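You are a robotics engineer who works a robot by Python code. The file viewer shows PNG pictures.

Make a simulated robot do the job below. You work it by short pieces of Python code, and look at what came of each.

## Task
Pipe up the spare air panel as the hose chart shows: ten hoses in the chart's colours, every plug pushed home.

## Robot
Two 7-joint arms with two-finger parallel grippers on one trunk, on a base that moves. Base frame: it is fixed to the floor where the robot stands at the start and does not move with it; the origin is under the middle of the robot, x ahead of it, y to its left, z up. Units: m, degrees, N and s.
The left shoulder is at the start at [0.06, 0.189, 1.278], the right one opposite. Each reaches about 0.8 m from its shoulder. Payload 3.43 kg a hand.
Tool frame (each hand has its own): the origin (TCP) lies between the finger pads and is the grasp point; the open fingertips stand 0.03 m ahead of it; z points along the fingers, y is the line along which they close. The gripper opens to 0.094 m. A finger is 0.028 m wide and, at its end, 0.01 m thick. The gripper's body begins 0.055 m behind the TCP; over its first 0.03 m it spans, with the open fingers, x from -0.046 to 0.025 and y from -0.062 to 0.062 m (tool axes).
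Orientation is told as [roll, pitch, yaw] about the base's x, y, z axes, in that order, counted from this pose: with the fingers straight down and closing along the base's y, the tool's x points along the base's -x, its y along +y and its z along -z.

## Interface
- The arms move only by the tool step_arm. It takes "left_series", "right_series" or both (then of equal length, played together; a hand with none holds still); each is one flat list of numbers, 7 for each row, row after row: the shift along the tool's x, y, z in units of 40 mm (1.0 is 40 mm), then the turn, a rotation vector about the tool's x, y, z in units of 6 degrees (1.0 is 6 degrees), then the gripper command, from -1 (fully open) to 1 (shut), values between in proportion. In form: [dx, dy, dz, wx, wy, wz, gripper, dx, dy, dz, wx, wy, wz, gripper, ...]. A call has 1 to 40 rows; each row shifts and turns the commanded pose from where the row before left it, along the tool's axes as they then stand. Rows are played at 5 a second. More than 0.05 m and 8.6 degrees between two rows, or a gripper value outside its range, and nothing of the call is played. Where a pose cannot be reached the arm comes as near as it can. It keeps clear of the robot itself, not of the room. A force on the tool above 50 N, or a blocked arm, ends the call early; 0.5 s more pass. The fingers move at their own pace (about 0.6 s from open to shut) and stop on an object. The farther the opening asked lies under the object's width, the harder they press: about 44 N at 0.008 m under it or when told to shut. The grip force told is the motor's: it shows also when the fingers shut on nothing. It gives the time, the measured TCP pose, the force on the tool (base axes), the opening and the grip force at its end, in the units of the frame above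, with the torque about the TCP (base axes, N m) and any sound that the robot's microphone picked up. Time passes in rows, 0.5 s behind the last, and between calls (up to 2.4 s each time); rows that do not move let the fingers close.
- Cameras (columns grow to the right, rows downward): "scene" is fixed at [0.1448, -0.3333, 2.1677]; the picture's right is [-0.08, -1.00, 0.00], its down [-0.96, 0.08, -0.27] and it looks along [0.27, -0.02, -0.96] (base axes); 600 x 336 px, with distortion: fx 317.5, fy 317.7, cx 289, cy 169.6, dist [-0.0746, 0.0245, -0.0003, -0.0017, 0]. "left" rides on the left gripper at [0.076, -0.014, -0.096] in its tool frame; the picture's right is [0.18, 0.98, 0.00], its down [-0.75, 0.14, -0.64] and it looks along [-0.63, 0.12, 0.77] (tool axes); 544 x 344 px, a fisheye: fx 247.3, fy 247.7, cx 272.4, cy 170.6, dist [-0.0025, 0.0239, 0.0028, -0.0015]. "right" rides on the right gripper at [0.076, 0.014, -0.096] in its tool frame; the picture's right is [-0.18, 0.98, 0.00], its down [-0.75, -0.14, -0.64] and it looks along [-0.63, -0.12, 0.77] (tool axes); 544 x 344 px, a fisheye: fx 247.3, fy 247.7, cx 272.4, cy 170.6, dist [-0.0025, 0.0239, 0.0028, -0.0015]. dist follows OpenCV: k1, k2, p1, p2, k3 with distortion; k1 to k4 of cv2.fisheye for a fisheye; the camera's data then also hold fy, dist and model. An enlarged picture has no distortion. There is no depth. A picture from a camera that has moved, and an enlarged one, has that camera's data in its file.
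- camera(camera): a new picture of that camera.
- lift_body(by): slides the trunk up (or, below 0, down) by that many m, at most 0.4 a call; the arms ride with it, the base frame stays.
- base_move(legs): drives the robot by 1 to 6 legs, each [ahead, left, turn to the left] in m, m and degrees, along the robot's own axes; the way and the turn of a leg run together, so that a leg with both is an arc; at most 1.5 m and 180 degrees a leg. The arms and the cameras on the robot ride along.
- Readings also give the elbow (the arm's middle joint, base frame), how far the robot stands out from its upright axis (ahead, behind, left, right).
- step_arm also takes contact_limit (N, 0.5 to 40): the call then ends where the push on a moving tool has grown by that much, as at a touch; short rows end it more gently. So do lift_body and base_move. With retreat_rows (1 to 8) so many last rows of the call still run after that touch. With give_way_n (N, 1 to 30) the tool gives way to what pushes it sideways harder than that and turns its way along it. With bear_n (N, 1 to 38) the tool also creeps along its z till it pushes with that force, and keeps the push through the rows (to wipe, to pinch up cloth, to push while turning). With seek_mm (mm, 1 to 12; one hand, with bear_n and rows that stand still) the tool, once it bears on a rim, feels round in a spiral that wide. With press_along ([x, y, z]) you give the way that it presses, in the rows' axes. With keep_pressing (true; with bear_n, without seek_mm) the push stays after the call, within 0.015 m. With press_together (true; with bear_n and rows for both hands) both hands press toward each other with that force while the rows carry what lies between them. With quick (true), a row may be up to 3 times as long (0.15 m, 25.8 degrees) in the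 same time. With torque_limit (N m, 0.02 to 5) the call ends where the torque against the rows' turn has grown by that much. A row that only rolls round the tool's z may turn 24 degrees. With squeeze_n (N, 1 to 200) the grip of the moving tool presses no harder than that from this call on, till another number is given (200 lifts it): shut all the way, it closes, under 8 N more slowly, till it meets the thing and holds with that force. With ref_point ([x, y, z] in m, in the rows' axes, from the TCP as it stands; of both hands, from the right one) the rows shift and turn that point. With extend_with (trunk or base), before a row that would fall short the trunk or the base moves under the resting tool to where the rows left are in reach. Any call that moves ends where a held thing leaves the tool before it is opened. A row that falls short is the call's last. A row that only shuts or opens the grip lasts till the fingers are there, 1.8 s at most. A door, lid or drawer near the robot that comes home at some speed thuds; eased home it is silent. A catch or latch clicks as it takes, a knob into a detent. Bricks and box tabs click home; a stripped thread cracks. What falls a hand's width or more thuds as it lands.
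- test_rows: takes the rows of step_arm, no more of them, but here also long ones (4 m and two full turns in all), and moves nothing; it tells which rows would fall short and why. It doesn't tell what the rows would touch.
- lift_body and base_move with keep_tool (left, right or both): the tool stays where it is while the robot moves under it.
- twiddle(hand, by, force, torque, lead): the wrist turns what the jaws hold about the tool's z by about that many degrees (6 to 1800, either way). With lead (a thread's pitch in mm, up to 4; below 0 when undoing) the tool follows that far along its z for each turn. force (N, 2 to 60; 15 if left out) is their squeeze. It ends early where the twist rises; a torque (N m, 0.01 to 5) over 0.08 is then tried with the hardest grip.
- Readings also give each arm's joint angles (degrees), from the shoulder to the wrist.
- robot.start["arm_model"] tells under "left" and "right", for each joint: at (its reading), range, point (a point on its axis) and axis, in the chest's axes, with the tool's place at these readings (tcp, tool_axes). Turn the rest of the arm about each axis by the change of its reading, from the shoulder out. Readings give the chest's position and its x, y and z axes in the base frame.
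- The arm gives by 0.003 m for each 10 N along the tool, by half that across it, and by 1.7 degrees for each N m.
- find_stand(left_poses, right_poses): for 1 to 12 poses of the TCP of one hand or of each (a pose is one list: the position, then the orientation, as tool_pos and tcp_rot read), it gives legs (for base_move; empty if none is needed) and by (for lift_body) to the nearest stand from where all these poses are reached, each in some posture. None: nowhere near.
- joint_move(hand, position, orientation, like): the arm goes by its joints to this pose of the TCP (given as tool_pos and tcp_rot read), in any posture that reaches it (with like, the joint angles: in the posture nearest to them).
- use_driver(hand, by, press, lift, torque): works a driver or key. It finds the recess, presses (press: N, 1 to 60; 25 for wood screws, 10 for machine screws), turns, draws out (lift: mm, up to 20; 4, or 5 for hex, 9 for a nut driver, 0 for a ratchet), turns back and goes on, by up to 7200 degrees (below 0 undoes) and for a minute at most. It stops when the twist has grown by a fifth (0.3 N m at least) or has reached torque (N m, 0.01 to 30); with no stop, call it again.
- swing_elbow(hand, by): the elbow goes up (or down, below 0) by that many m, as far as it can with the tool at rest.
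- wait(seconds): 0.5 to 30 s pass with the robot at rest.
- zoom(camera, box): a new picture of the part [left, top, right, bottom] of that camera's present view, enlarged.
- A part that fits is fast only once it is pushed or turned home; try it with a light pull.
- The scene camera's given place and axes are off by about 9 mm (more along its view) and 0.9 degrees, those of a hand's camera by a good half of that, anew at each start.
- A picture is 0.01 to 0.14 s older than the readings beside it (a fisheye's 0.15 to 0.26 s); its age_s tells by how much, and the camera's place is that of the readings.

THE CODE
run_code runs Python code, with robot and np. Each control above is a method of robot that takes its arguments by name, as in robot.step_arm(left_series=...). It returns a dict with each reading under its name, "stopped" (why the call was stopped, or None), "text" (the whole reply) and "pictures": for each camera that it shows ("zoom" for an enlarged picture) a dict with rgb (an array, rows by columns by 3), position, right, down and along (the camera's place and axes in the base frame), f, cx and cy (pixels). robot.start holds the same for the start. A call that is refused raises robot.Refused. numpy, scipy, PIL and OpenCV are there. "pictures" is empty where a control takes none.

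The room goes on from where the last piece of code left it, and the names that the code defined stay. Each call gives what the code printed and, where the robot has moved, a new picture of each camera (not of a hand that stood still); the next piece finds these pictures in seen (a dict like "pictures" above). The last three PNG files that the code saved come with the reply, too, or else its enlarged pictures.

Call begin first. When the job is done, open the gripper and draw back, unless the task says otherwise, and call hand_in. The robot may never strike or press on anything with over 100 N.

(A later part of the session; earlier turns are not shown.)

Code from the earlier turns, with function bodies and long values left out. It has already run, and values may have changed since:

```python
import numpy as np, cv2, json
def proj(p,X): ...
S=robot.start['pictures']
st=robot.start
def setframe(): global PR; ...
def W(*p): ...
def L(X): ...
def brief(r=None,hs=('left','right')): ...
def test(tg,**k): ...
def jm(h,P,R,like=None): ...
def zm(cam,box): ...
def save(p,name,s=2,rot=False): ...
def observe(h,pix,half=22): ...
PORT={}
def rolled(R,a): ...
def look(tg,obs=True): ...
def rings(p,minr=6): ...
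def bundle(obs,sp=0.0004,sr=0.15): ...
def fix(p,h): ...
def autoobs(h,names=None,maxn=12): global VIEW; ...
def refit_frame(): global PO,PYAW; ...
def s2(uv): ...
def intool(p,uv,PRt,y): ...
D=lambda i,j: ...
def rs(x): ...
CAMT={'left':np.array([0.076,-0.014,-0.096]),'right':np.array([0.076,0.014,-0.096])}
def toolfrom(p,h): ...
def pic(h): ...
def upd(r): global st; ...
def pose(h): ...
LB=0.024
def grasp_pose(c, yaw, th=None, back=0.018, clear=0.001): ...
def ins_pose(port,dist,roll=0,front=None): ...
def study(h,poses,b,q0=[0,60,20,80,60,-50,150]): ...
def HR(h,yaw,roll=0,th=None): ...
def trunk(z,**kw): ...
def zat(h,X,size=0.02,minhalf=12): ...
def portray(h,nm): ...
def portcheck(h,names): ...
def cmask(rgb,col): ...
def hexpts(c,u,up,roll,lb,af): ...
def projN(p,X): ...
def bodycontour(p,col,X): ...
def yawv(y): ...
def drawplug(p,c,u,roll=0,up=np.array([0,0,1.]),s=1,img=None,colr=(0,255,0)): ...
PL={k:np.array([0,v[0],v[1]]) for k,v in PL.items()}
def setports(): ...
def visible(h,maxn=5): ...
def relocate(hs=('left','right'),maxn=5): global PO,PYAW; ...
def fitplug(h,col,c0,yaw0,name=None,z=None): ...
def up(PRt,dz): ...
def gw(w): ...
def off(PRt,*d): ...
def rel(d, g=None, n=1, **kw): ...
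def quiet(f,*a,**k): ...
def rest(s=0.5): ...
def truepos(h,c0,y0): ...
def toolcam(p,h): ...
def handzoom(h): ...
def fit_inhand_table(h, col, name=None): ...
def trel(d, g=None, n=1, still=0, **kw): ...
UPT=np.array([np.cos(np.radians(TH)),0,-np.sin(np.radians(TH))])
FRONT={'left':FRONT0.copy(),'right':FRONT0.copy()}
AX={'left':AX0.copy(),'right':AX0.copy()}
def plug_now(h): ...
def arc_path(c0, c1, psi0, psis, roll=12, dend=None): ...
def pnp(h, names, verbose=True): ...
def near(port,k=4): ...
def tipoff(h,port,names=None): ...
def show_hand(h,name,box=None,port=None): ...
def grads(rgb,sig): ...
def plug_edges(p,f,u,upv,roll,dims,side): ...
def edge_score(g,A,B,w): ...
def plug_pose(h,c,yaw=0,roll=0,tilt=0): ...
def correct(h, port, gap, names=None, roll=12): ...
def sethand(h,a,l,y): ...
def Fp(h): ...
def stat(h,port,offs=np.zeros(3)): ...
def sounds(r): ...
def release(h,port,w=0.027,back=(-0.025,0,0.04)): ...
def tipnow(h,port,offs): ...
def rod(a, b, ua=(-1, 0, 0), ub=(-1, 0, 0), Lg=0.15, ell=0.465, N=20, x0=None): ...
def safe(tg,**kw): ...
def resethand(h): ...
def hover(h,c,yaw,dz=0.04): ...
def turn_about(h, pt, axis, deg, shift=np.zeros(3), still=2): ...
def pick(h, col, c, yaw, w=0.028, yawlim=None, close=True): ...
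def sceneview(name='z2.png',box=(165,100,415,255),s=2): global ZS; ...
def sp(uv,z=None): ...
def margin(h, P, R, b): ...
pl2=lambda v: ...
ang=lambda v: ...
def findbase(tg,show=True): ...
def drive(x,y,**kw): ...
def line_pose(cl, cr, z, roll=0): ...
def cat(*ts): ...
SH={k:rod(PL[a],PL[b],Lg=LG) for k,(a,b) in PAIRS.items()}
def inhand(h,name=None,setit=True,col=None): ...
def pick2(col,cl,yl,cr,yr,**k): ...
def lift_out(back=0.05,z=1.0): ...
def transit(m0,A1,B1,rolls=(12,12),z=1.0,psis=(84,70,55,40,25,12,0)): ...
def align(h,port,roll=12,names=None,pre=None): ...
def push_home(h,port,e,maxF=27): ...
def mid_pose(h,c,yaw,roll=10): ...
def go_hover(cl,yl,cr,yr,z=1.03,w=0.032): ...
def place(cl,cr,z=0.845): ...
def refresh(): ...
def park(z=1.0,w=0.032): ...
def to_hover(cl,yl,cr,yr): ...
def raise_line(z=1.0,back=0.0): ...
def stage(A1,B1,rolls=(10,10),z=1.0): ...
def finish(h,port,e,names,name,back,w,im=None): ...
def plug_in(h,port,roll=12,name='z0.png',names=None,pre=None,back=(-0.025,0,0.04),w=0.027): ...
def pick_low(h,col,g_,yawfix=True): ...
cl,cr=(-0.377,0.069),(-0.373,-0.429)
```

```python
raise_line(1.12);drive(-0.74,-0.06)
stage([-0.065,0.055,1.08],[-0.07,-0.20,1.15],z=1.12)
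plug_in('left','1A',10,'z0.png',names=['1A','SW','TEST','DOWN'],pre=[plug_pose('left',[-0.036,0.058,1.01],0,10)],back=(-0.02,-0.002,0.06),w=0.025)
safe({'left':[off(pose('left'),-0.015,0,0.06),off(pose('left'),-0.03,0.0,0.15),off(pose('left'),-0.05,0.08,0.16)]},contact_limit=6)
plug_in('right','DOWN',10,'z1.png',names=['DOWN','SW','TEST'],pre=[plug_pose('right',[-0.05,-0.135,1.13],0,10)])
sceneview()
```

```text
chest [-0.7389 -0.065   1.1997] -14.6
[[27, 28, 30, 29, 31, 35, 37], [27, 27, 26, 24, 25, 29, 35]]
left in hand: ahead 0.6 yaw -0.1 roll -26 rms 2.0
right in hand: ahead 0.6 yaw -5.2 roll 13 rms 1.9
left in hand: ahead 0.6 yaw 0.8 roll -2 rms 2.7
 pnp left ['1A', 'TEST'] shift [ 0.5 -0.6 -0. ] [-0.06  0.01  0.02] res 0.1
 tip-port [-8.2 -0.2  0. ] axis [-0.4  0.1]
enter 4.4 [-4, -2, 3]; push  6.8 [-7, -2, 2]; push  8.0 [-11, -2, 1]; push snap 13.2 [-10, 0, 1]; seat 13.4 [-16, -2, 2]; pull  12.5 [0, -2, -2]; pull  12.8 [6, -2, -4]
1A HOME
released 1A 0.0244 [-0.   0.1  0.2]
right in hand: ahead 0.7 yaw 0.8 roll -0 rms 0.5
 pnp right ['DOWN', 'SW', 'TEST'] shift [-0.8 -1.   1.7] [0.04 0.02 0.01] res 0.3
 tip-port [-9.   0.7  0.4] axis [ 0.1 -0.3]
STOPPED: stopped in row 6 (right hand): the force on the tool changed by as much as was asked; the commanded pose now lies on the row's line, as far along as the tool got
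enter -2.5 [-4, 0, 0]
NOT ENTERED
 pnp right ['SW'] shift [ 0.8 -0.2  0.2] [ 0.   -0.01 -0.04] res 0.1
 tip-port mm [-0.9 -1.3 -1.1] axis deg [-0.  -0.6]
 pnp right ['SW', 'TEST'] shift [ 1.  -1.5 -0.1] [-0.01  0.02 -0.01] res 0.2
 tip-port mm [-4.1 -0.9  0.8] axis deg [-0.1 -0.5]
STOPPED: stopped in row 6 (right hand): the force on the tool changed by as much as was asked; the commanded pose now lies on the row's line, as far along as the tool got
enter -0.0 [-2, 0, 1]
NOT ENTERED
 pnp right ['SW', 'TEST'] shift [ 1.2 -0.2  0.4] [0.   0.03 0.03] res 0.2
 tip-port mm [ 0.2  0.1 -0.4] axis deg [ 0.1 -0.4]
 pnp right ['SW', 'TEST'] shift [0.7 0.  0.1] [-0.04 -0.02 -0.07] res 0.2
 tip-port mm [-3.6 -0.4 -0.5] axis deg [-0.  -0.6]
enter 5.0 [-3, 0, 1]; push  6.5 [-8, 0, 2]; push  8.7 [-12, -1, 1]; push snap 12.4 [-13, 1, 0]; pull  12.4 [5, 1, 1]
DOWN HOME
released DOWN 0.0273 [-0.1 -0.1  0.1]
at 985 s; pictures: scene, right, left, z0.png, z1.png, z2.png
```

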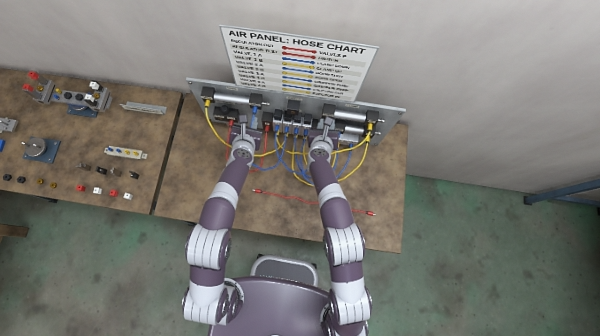

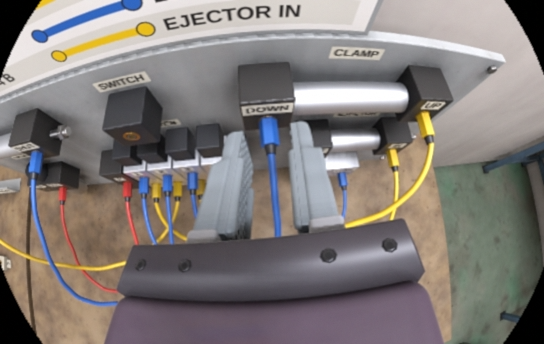

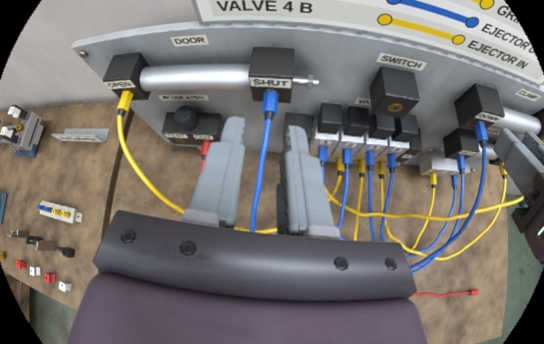

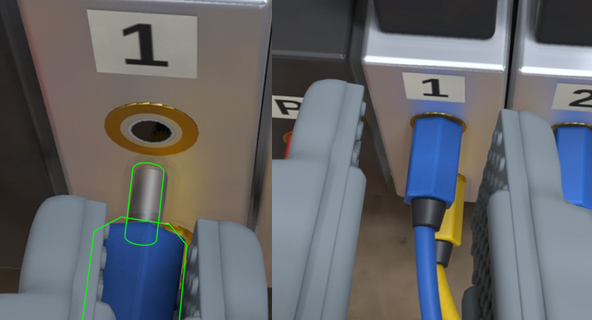

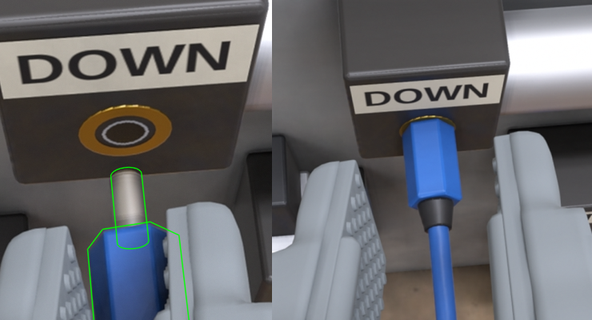

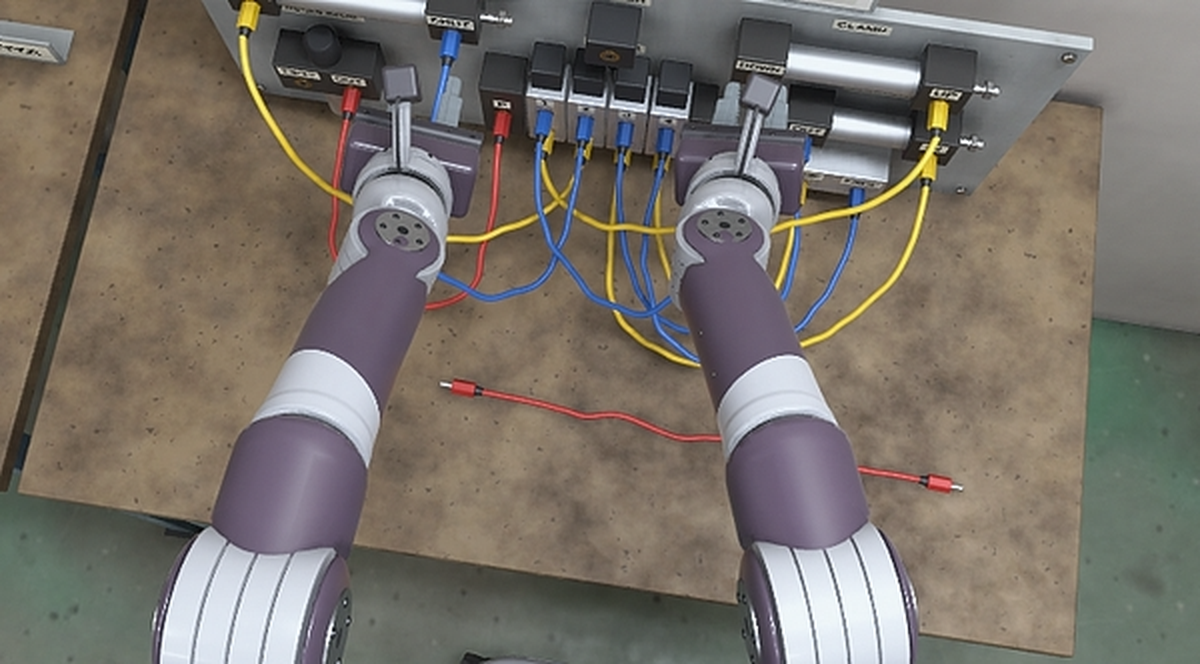

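```python
def clear(h,P,R,pts):
    q=(np.array([W(x) for x in pts])-P)@R
    box=lambda c,hs:np.linalg.norm(np.maximum(np.abs(q-c)-hs,0),axis=1)
    cam=np.array(CAMT[h]);d={'fing':box([0,0,-0.0125],[0.014,0.025,0.0425]),'body':box([-0.0105,0,-0.0825],[0.0355,0.062,0.0275]),'wrist':np.linalg.norm(q-np.c_[np.zeros((len(q),2)),np.clip(q[:,2],-0.22,-0.13)],axis=1)-0.04,'cam':np.linalg.norm(q-cam,axis=1)-0.022}
    return {k:round(float(v.min())*1000) for k,v in d.items()}
fd=np.vstack([np.linspace(a,b,6) for a,b in zip(SH['f'][:-1],SH['f'][1:])])
resethand('left');resethand('right')
for roll in (10,0,-15,-30,-45):
    ps=[plug_pose('left',PL['TEST']+[d,0,0],0,roll) for d in (0,-0.03,-0.07)]
    print(roll,[clear('left',*p_,fd) for p_ in ps[:2]])
    res=sorted([(round(min(margin('left',*p_,(x,y,z))[0] for p_ in ps)),x,y,z) for x in (-0.70,-0.74,-0.78) for y in (0.15,0.25,0.32,0.40) for z in (1.1,1.15,1.2)],reverse=True);print(res[:5])
park(1.08);drive(-0.77,-0.14)
cl,cr=(-0.2551,0.1093),(-0.2776,-0.3894)
to_hover(cl,88,cr,-92)
pick2('R',cl,88,cr,-92.5,w=0.029);brief()
```

```text
10 [{'fing': 64, 'body': 6, 'wrist': -10, 'cam': -5}, {'fing': 42, 'body': 0, 'wrist': 15, 'cam': -13}]
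[(44, -0.7, 0.32, 1.1), (42, -0.7, 0.32, 1.15), (42, -0.74, 0.25, 1.1), (40, -0.7, 0.32, 1.2), (40, -0.74, 0.25, 1.15)]
0 [{'fing': 62, 'body': 3, 'wrist': 2, 'cam': -10}, {'fing': 43, 'body': 0, 'wrist': 24, 'cam': -1}]
[(40, -0.74, 0.32, 1.1), (38, -0.7, 0.4, 1.1), (37, -0.74, 0.32, 1.15), (36, -0.7, 0.4, 1.15), (36, -0.78, 0.25, 1.1)]
-15 [{'fing': 63, 'body': 0, 'wrist': 22, 'cam': 24}, {'fing': 48, 'body': 1, 'wrist': 40, 'cam': 31}]
[(30, -0.7, 0.4, 1.1), (30, -0.74, 0.4, 1.1), (27, -0.78, 0.32, 1.1), (25, -0.74, 0.4, 1.15), (24, -0.74, 0.32, 1.1)]
-30 [{'fing': 70, 'body': 14, 'wrist': 45, 'cam': 61}, {'fing': 59, 'body': 17, 'wrist': 60, 'cam': 66}]
[(8, -0.78, 0.4, 1.1), (2, -0.7, 0.4, 1.1), (2, -0.74, 0.4, 1.1), (-1, -0.78, 0.4, 1.15), (-6, -0.74, 0.4, 1.15)]
-45 [{'fing': 80, 'body': 37, 'wrist': 68, 'cam': 97}, {'fing': 74, 'body': 37, 'wrist': 81, 'cam': 100}]
[(-61, -0.7, 0.4, 1.2), (-62, -0.7, 0.4, 1.15), (-63, -0.7, 0.4, 1.1), (-65, -0.74, 0.4, 1.2), (-66, -0.7, 0.32, 1.2)]
[[24, 20, 28], [36, 21, 27]]
chest [-0.7698 -0.1361  1.1982] -14.6
[[29, 26], [29, 24]]
left plug [-0.2547  0.109 ] yaw 87.3 rms mm 0.12
left touch dz mm 0.3 F 0.4 True
left ahead 0.5 lat 1.6 yaw -0.0 rms px 0.6
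left in hand: ahead 0.8 yaw -0.0 roll 0 rms 0.5
left width 0.0145
right plug [-0.2795 -0.3895] yaw -92.9 rms mm 0.08
right touch dz mm -0.6 F -0.0 True
right ahead 0.5 lat -1.2 yaw 0.3 rms px 1.0
right in hand: ahead 1.5 yaw 0.1 roll 2 rms 0.4
right width 0.0141
left L [-0.2557  0.0848  0.8285] rot [0.1, 54.8, -105.9] F [-1.1  0.2  0.3] w 0.0145 gf 43.3 q [-16.  75.  28.  48. 119. -66. 150.]
right L [-0.2804 -0.3648  0.8286] rot [0.0, 54.6, 74.1] F [-0.4 -0.2  0.9] w 0.0141 gf 44.4 q [-17.  75.  29.  48. 123. -68. 151.]
{'left_mean force': [0.12, -0.01, 0.09], 'right_mean force': [-0.18, -0.08, 0.38], "right joints allow a turn about the tool's z of": [20.0, -320.0]}
at 1010 s; pictures: scene, right, left, z0.png
```

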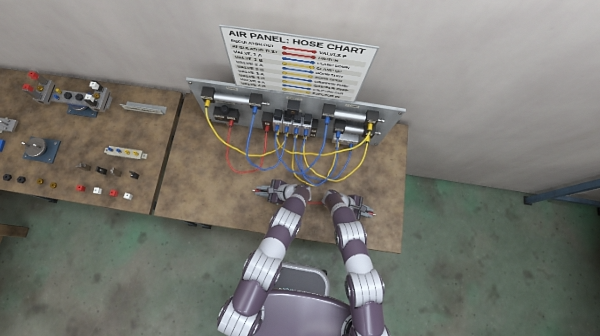

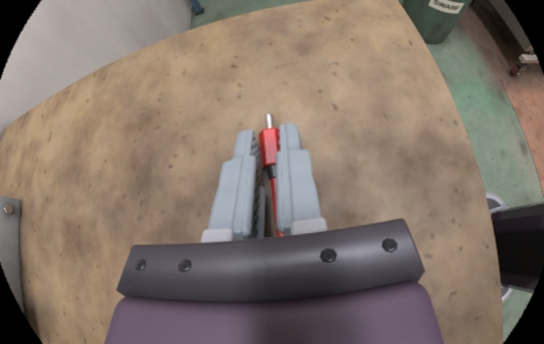

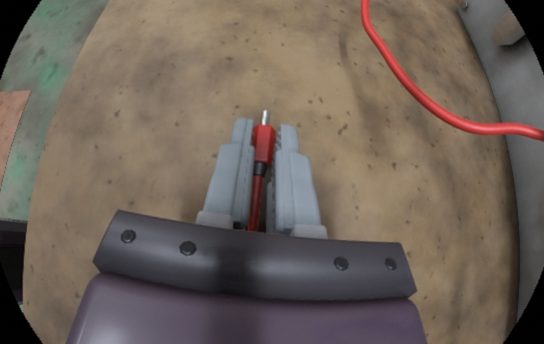

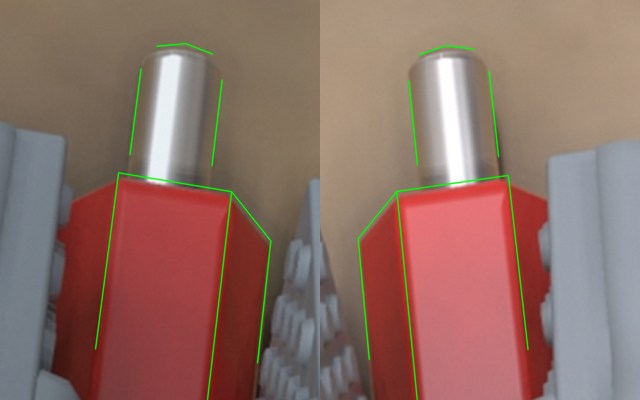

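```python
for b in [(-0.74,0.28,1.13),(-0.74,0.32,1.13),(-0.72,0.32,1.1)]:
    print(b,[round(min(margin('left',*plug_pose('left',PL['TEST']+[d,0,0],0,rl),b)[0] for d in (0,-0.06,-0.12))) for rl in (-12,-18,-24)],[round(min(margin('right',*plug_pose('right',PL['SW']+[d,0,0],0,rl),b)[0] for d in (0,-0.06,-0.1))) for rl in (10,20,30)])
raise_line(1.10,0.035);drive(-0.74,0.32);trunk(1.13)
m=(plug_now('left')[0]+plug_now('right')[0])/2;print(m)
tg=transit(m,[-0.115,0.335,0.955],[-0.10,0.02,1.12],(5,22),z=m[2])
for i,rl in ((4,0),(5,-5),(6,-10)):
    ps=(84,70,55,40,25,12,0)[i];P_,R_=tg['left'][i];tg['left'][i]=plug_pose('left',L(P_+R_@FRONT['left']),ps,rl)
b=L(st['chest position']);print([[round(margin(h,*p_,b)[0]) for p_ in tg[h]] for h in tg]);print([min(clear('left',*p_,fd).values()) for p_ in tg['left']])
print(test(tg)['text'])
```

```text
(-0.74, 0.28, 1.13) [5, -11, -38] [-99, 27, 26]
(-0.74, 0.32, 1.13) [15, 5, -18] [-99, 19, 27]
(-0.72, 0.32, 1.1) [13, 5, -14] [-99, 15, 23]
chest [-0.7384  0.2921  1.1979] -14.6
[-0.2752  0.2866  1.0308]
[[34, 35, 32, 31, 27, 18, 9], [36, 35, 32, 26, 23, 24, 26]]
[159, 149, 143, 118, 98, 81, 63]
every row is in reach
at 1020 s; pictures: scene, right, left
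```

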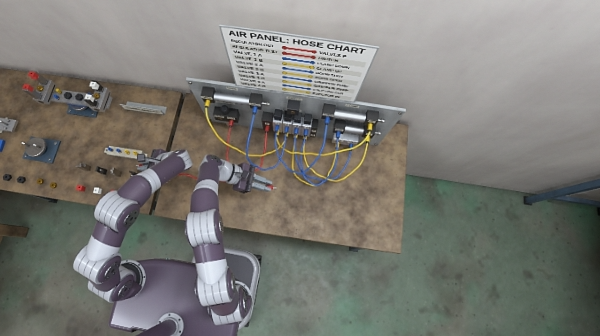

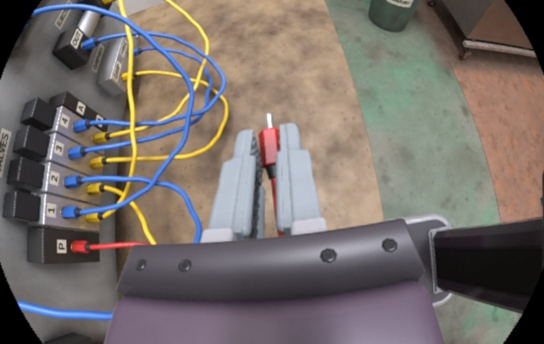

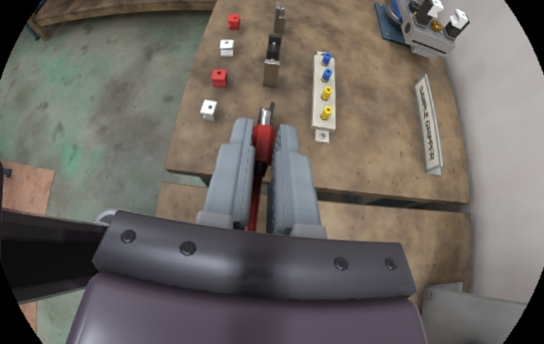

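```python
drive(-0.75,0.345)
m=(plug_now('left')[0]+plug_now('right')[0])/2
tg=transit(m,[-0.10,0.335,0.955],[-0.10,0.02,1.12],(5,25),z=m[2])
for i,rl in ((4,0),(5,-5),(6,-10)):
    ps=(84,70,55,40,25,12,0)[i];P_,R_=tg['left'][i];tg['left'][i]=plug_pose('left',L(P_+R_@FRONT['left']),ps,rl)
b=L(st['chest position']);print([[round(margin(h,*p_,b)[0]) for p_ in tg[h]] for h in tg])
safe(tg,step=0.025,ang=5);rest();refresh()
print([round(margin('left',*plug_pose('left',PL['TEST']+[d,0,0],0,-17),b)[0]) for d in (0,-0.02,-0.05)],[round(margin('right',*plug_pose('right',PL['SW']+[d,0,0],0,25),b)[0]) for d in (0,-0.02,-0.05)])
safe({'left':[plug_pose('left',[-0.06,0.32,0.945],0,-14),plug_pose('left',[-0.035,0.307,0.942],0,-17)],'right':[plug_pose('right',[-0.085,0.02,1.12],0,25),plug_pose('right',[-0.07,0.015,1.12],0,25)]},contact_limit=5);rest();brief()
sceneview(box=(170,80,340,190))
```

```text
chest [-0.7495  0.3437  1.1299] -14.7
[[34, 35, 37, 36, 32, 28, 25], [37, 36, 33, 27, 25, 27, 29]]
left in hand: ahead 0.9 yaw 0.8 roll 14 rms 1.4
right in hand: ahead 1.5 yaw -0.3 roll 27 rms 2.1
[26, 19, 19] [36, 39, 36]
left L [-0.0692  0.3155  0.9623] rot [28.8, 51.5, -170.4] F [-0.6 -0.6 -0.4] w 0.0134 gf 43.9 q [-20.  36.  52.  43.  47. -11. 160.]
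right L [-0.1053  0.0256  1.141 ] rot [39.2, 48.1, -162.1] F [ 0.3 -0.2 -0.6] w 0.0127 gf 44.4 q [ 9. 17. 28. 79. 62. -6. 91.]
{'left_mean force': [-0.04, -0.12, 0.18], 'right_mean force': [0.52, -0.45, 0.03]}
at 1034 s; pictures: scene, right, left, z2.png
```

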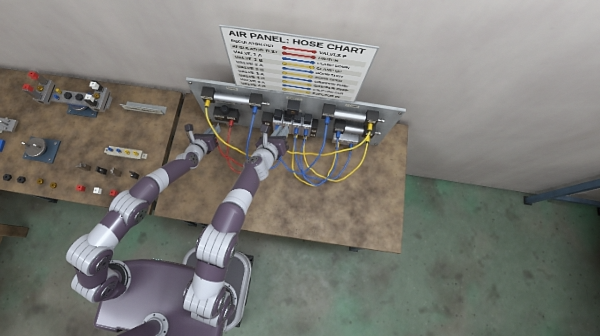

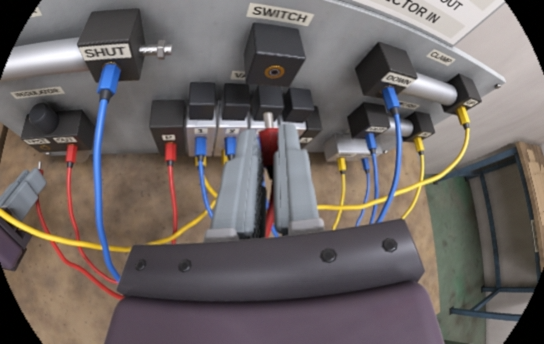

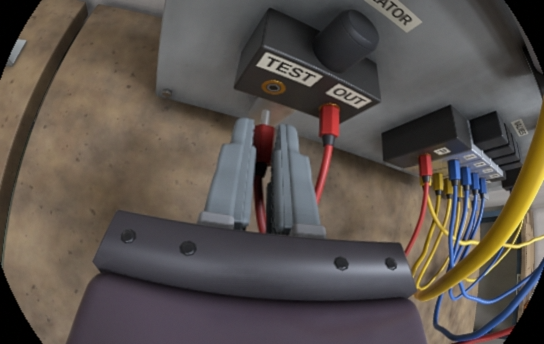

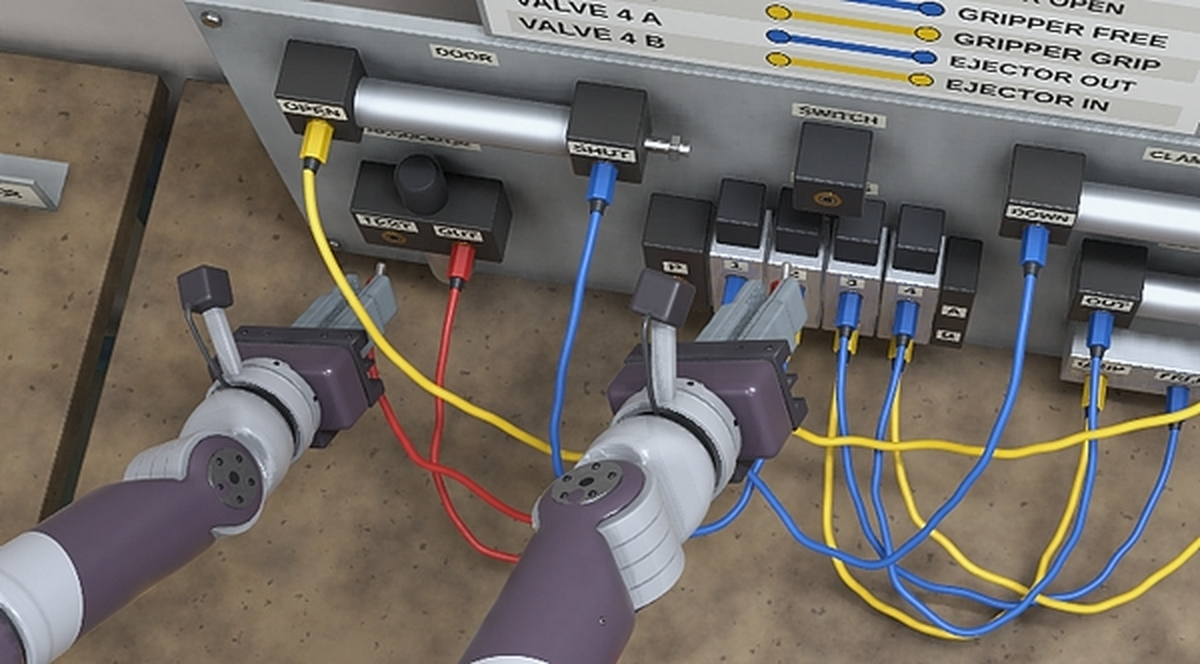

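```python
ims=[]
for h in ('left','right'):
    raw,p=handzoom(h);im=drawplug(p,FRONT[h]-AX[h]*LB/2,AX[h],30,UPT,s=1.3);ims.append(im[:,120:600])
save(np.hstack(ims),'z0.png',1)
P,R,_=pnp('left',['TEST','SW']);Pr,Rr,_=pnp('right',['SW','TEST'])
c=P+R@FRONT['left'];p=zat('right',c,0.035);save(drawplug(p,c-R@AX['left']*LB/2,R@AX['left'],30,R@UPT),'z1.png',1)
```

```text
pnp left ['TEST'] shift [-0.7  0.8 -0.9] [0.01 0.02 0.01] res 0.1
 pnp right ['SW', 'TEST'] shift [ 0.  -0.7  0.2] [-0.06  0.03  0.02] res 0.2
at 1034 s; pictures: z0.png, z1.png
```

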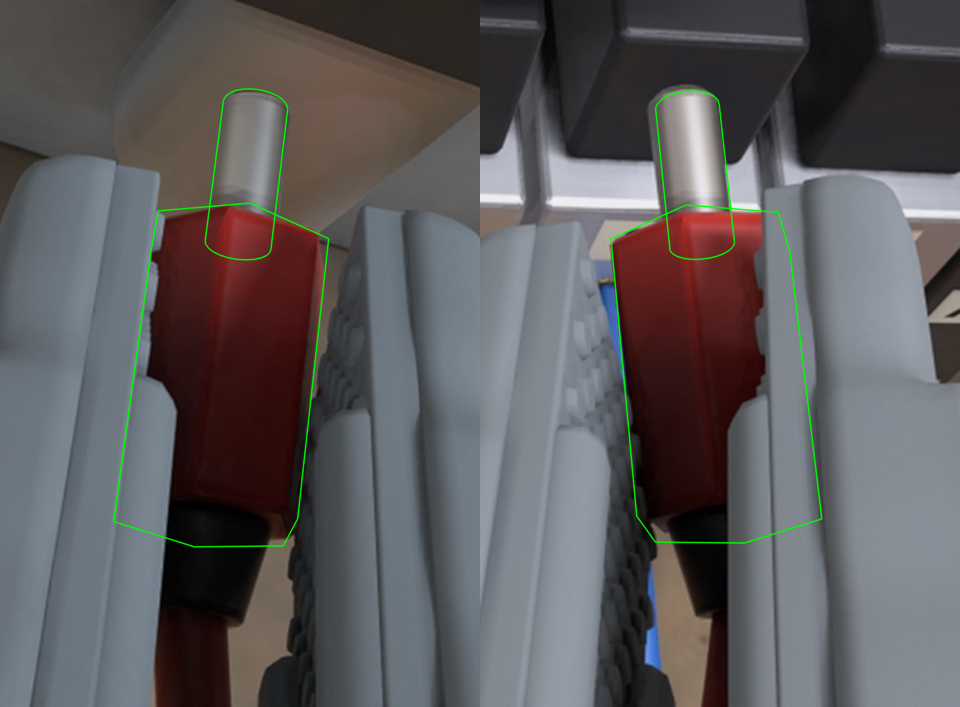

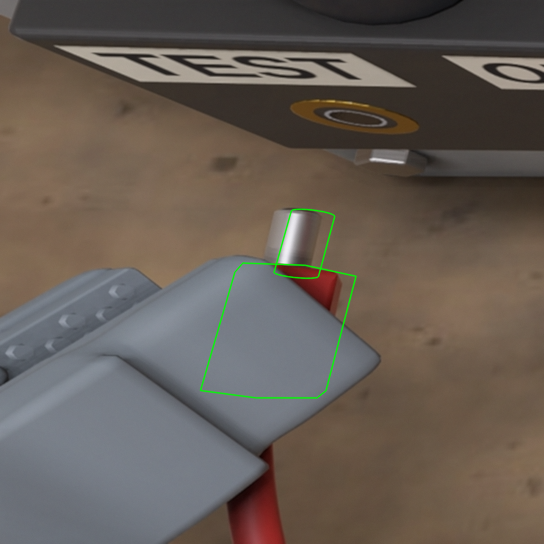

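```python
nm=['TEST','SW']
for i in range(3):
    e,u=quiet(correct,'left','TEST',0.0085,nm,-17)
    if np.hypot(e[1],e[2])<0.0009: break
print(e,u)
P,R,_=pnp('left',nm);c=P+R@FRONT['left'];p=zat('right',c+PR@[0.012,0,0],0.035);rs=rings(p);print(rs,proj(p,PORT['TEST']))
if rs:
    d=np.array(rs[0][:2])-proj(p,PORT['TEST']);p['cx']+=d[0];p['cy']+=d[1]
im=drawplug(p,c-R@AX['left']*LB/2,R@AX['left'],30,R@UPT);save(im,'z1.png',1);show_hand('left','z0.png')
```

```text
[-0.008  -0.0004 -0.0004] [ 1.     -0.0032 -0.0011]
 pnp left ['TEST'] shift [ 0.2  0.7 -0.1] [ 0.01 -0.    0.01] res 0.1
[(302.13128662109375, 240.46282196044922, 28.67746353149414, 134.61459350585938, 17.947057723999023, 84.68222045898438)] [315.0595 240.6377]
at 1036 s; pictures: scene, left, z1.png, z0.png
```

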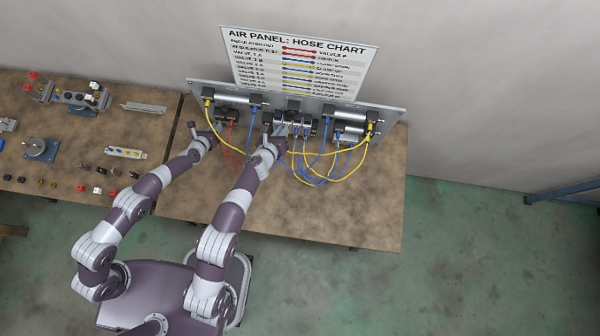

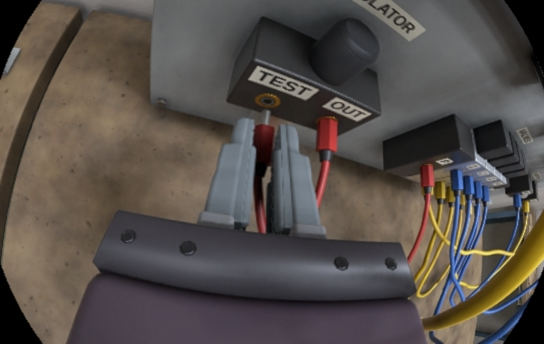

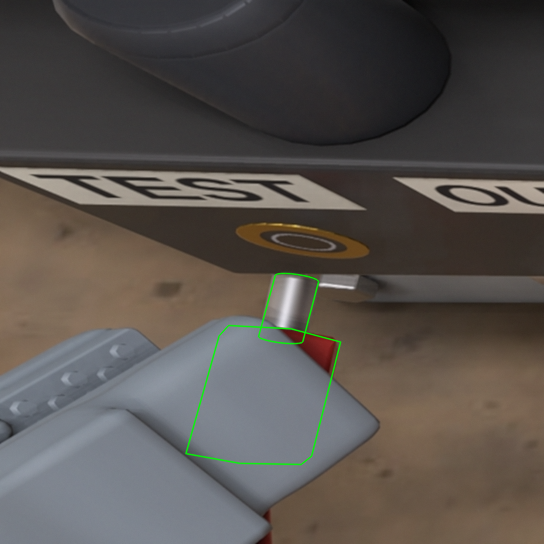

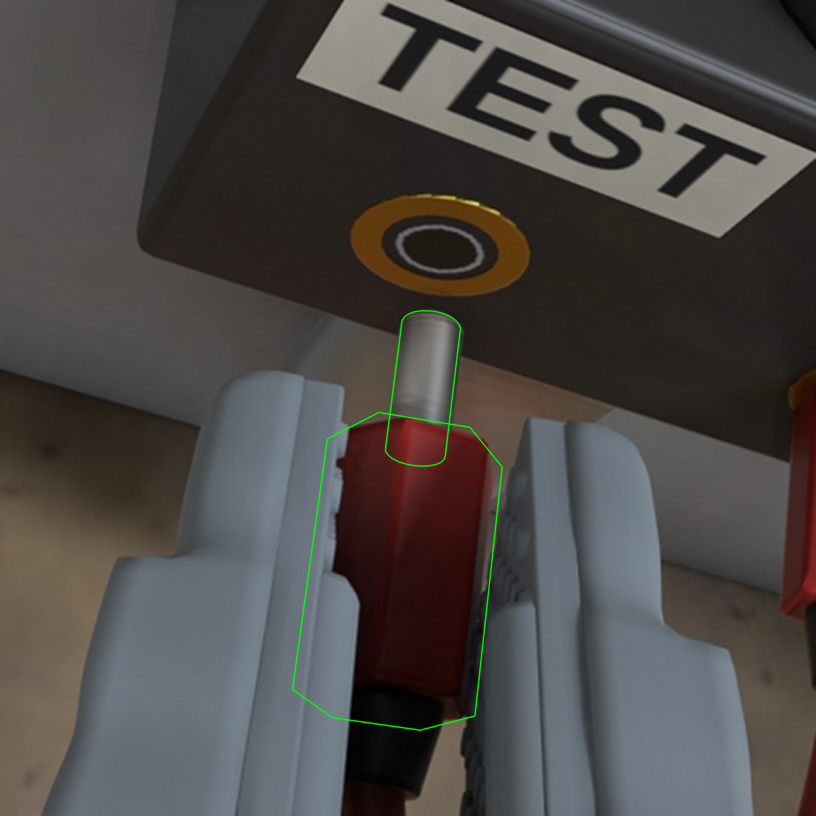

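```python
finish('left','TEST',e,nm,'z0.png',(-0.03,0.014,0.03),0.026)
safe({'left':[off(pose('left'),-0.04,0.035,0.015),plug_pose('left',[-0.10,0.41,1.03],10,5)]},contact_limit=6)
plug_in('right','SW',25,'z1.png',names=['SW'],pre=[plug_pose('right',[-0.045,0.005,1.115],0,25)],back=(-0.025,0.015,0.035))
sceneview()
```

```text
enter 4.7 [-5, 0, 1]; push  8.3 [-8, 0, 0]; push  9.6 [-11, 0, -1]; push snap 13.9 [-12, 1, 0]; seat 13.0 [-17, 1, 3]; pull  13.5 [0, -1, 0]; pull  13.1 [8, 0, -2]
TEST HOME
released TEST 0.0255 [-0.1 -0.  -0.5]
right in hand: ahead 1.5 yaw 0.1 roll 26 rms 2.1
 pnp right ['SW'] shift [ 0.6 -0.3  0.5] [-0.01 -0.01 -0.  ] res 0.1
 tip-port [-8.1  0.  -0.4] axis [-0.1  0.1]
enter 3.3 [-4, -2, -1]; push  7.0 [-10, 1, 0]; push  8.0 [-14, -1, -1]; push  9.5 [-16, -2, 1]; push snap 11.7 [-19, 0, 1]; pull  12.1 [-3, -2, 1]; pull  12.0 [2, 0, 1]; pull  12.0 [8, -1, 1]
SW HOME
released SW 0.0264 [0.2 0.2 0. ]
at 1086 s; pictures: scene, right, left, z0.png, z1.png, z2.png
```

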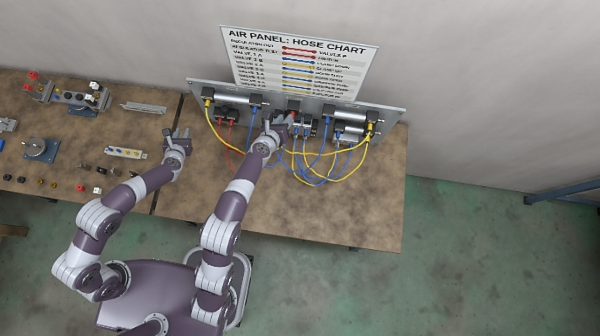

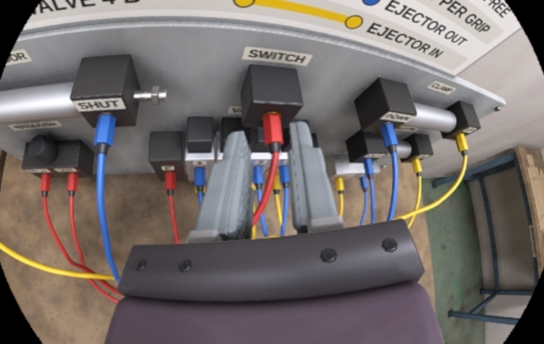

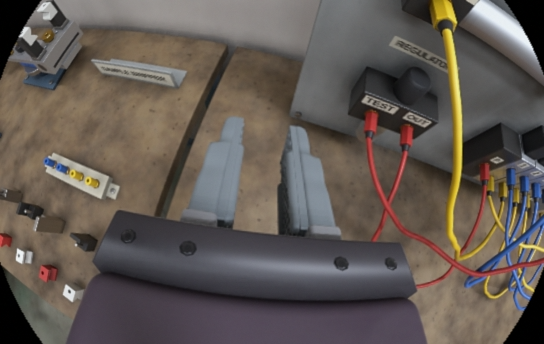

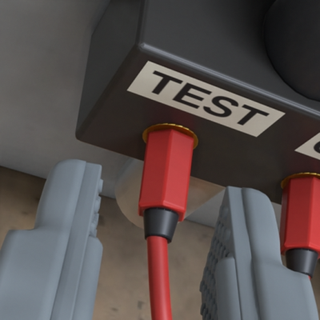

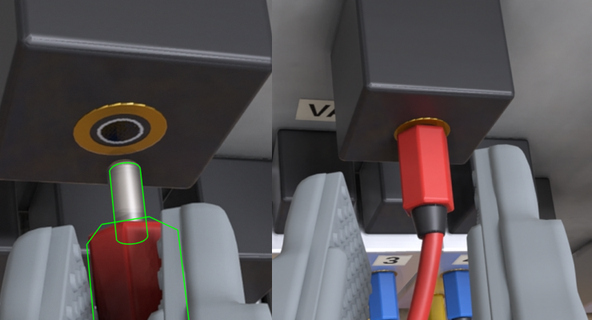

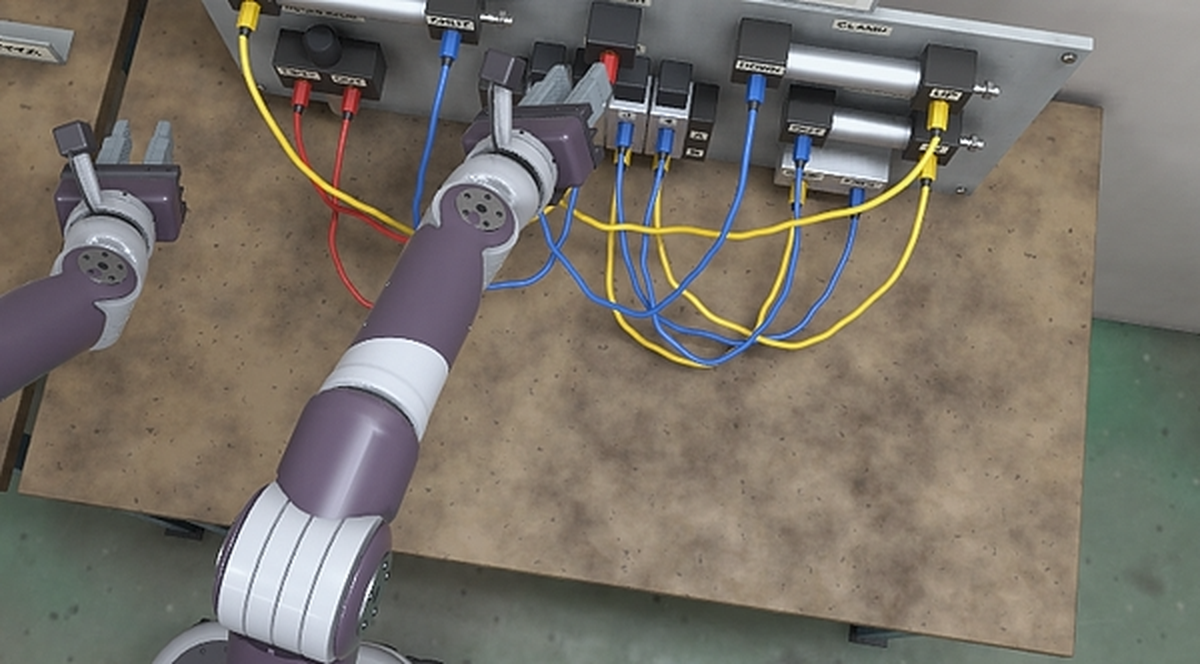

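```python
rel({'right':(-0.02,0.01,0.04)},n=3,contact_limit=6)
trunk(1.20)
resethand('left');resethand('right')
safe({'left':[mid_pose('left',[-0.13,0.45,1.22],10,10)],'right':[mid_pose('right',[-0.13,0.12,1.24],10,20)]})
drive(-0.75,-0.01);trunk(1.26)
safe({'left':[mid_pose('left',[-0.09,0.17,1.20],5,12)],'right':[mid_pose('right',[-0.09,-0.14,1.20],5,12)]},g={'left':-1,'right':-1});rest(3);brief()
def tiles(h,names):
    out=[]
    for k in names:
        X=PORT[k]-PR@[0.008,0,0];p=zat(h,X,0.026,minhalf=8);im=drawplug(p,PORT[k]-PR@[LB/2+0.0005,0,0],PR[:,0],10)
        im=cv2.resize(p['rgb'],(240,240),interpolation=cv2.INTER_AREA);cv2.putText(im,k,(5,22),0,0.7,(255,255,255),2);out.append(im)
    return out
T=tiles('left',['OPEN','SHUT','TEST','ROUT','P','SW','1A','1B','2A','2B'])+tiles('right',['3A','3B','4A','4B','DOWN','UP','EOUT','EIN','GRIP','FREE'])
save(np.vstack([np.hstack(T[i:i+5]) for i in range(0,20,5)]),'z0.png',1)
```

```text
chest [-0.7489  0.0062  1.1991] -15.1
left L [-0.1228  0.1618  1.2244] rot [-20.3, 53.2, 155.4] F [ 0.   0.  -0.4] w 0.094 gf 0.1 q [ -9.  12.  37.  82.  76. -20. 105.]
right L [-0.1252 -0.1318  1.2219] rot [20.3, 53.4, 178.1] F [ 0.2 -0.1  0.5] w 0.0936 gf 0.1 q [-14.  32.   2. 102.  67. -23. 115.]
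{'left_mean force': [0.12, 0.07, -0.03], 'right_mean force': [-0.03, 0.08, 0.03]}
at 1102 s; pictures: scene, right, left, z0.png
```

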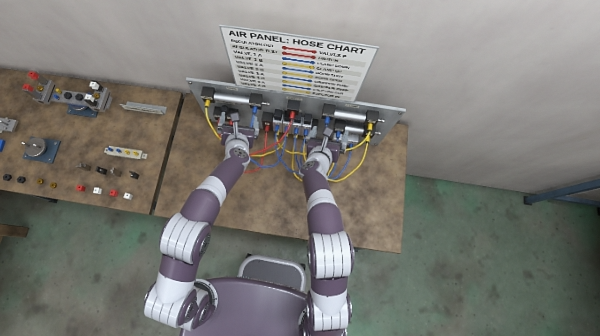

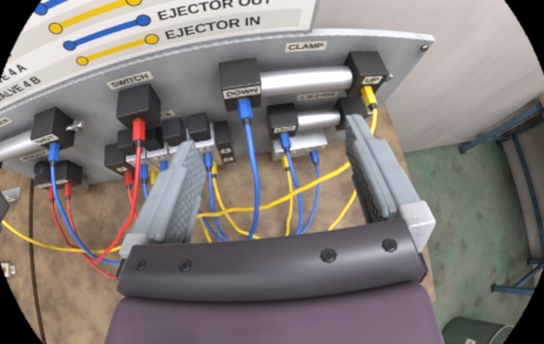

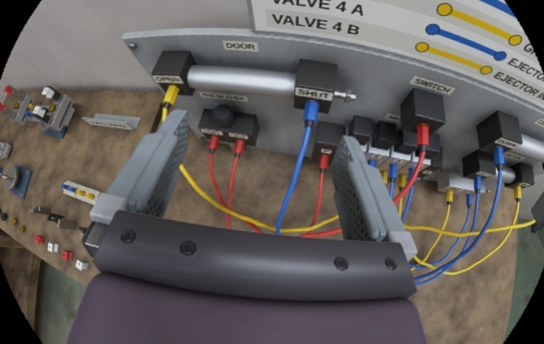

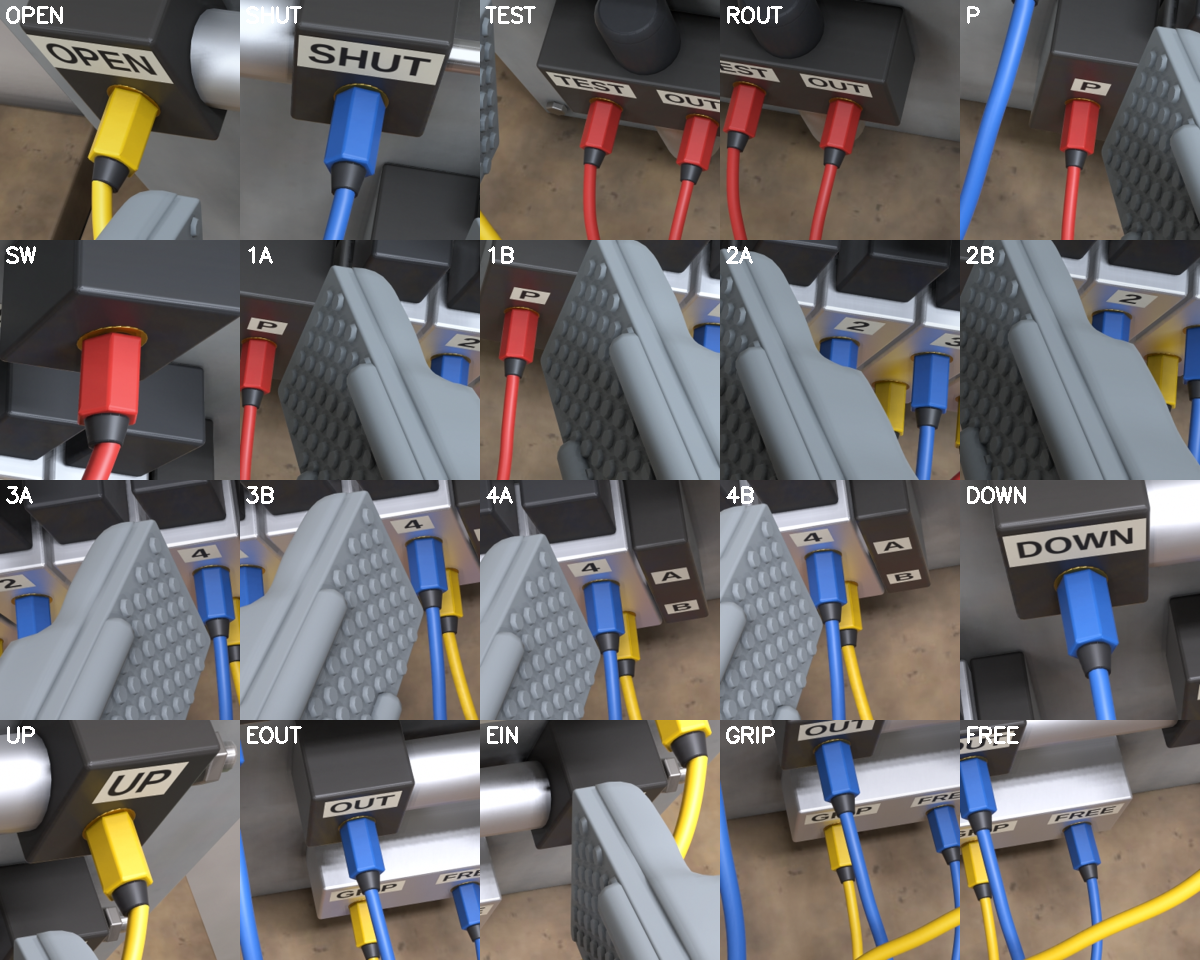

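```python
drive(-0.88,0.0)
safe({'left':[mid_pose('left',[-0.24,0.15,1.13],-3,12)],'right':[mid_pose('right',[-0.24,-0.21,1.13],0,12)]});rest(5)
p=zat('left',W(-0.01,0.02,0.935),0.115);save(p,'z0.png',1.7)
p=zat('right',W(-0.01,-0.25,0.93),0.105);save(p,'z1.png',1.4)
ZS=fix(zm('scene',[180,70,415,215]),'scene');save(ZS,'z2.png',2)
a=S['scene']['rgb'].astype(int);b=robot.camera(camera='scene')['pictures']['scene']['rgb'].astype(int)
d=cv2.GaussianBlur(np.abs(a-b).max(2).astype(np.float32),(3,3),0);print('side bench change',d[70:195,0:150].max(),'chart change',d[25:75,220:380].max());brief()
```

```text
chest [-0.883   0.0018  1.2612] -15.1
side bench change 131.75 chart change 4.4375
left L [-0.2728  0.1449  1.1486] rot [-20.4, 53.2, 146.8] F [-0.   0.1 -0.8] w 0.094 gf 0.0 q [ -7.   3.  68.  66.  43. -17. 131.]
right L [-0.2753 -0.2067  1.1512] rot [20.5, 53.3, -177.0] F [0.6 0.4 0.5] w 0.0936 gf 0.0 q [ -3.  29.  18. 102.  18. -26. 154.]
{'left_mean force': [0.1, -0.02, -0.07], 'right_mean force': [-0.16, 0.06, 0.08]}
at 1111 s; pictures: scene, right, left, z0.png, z1.png, z2.png
```

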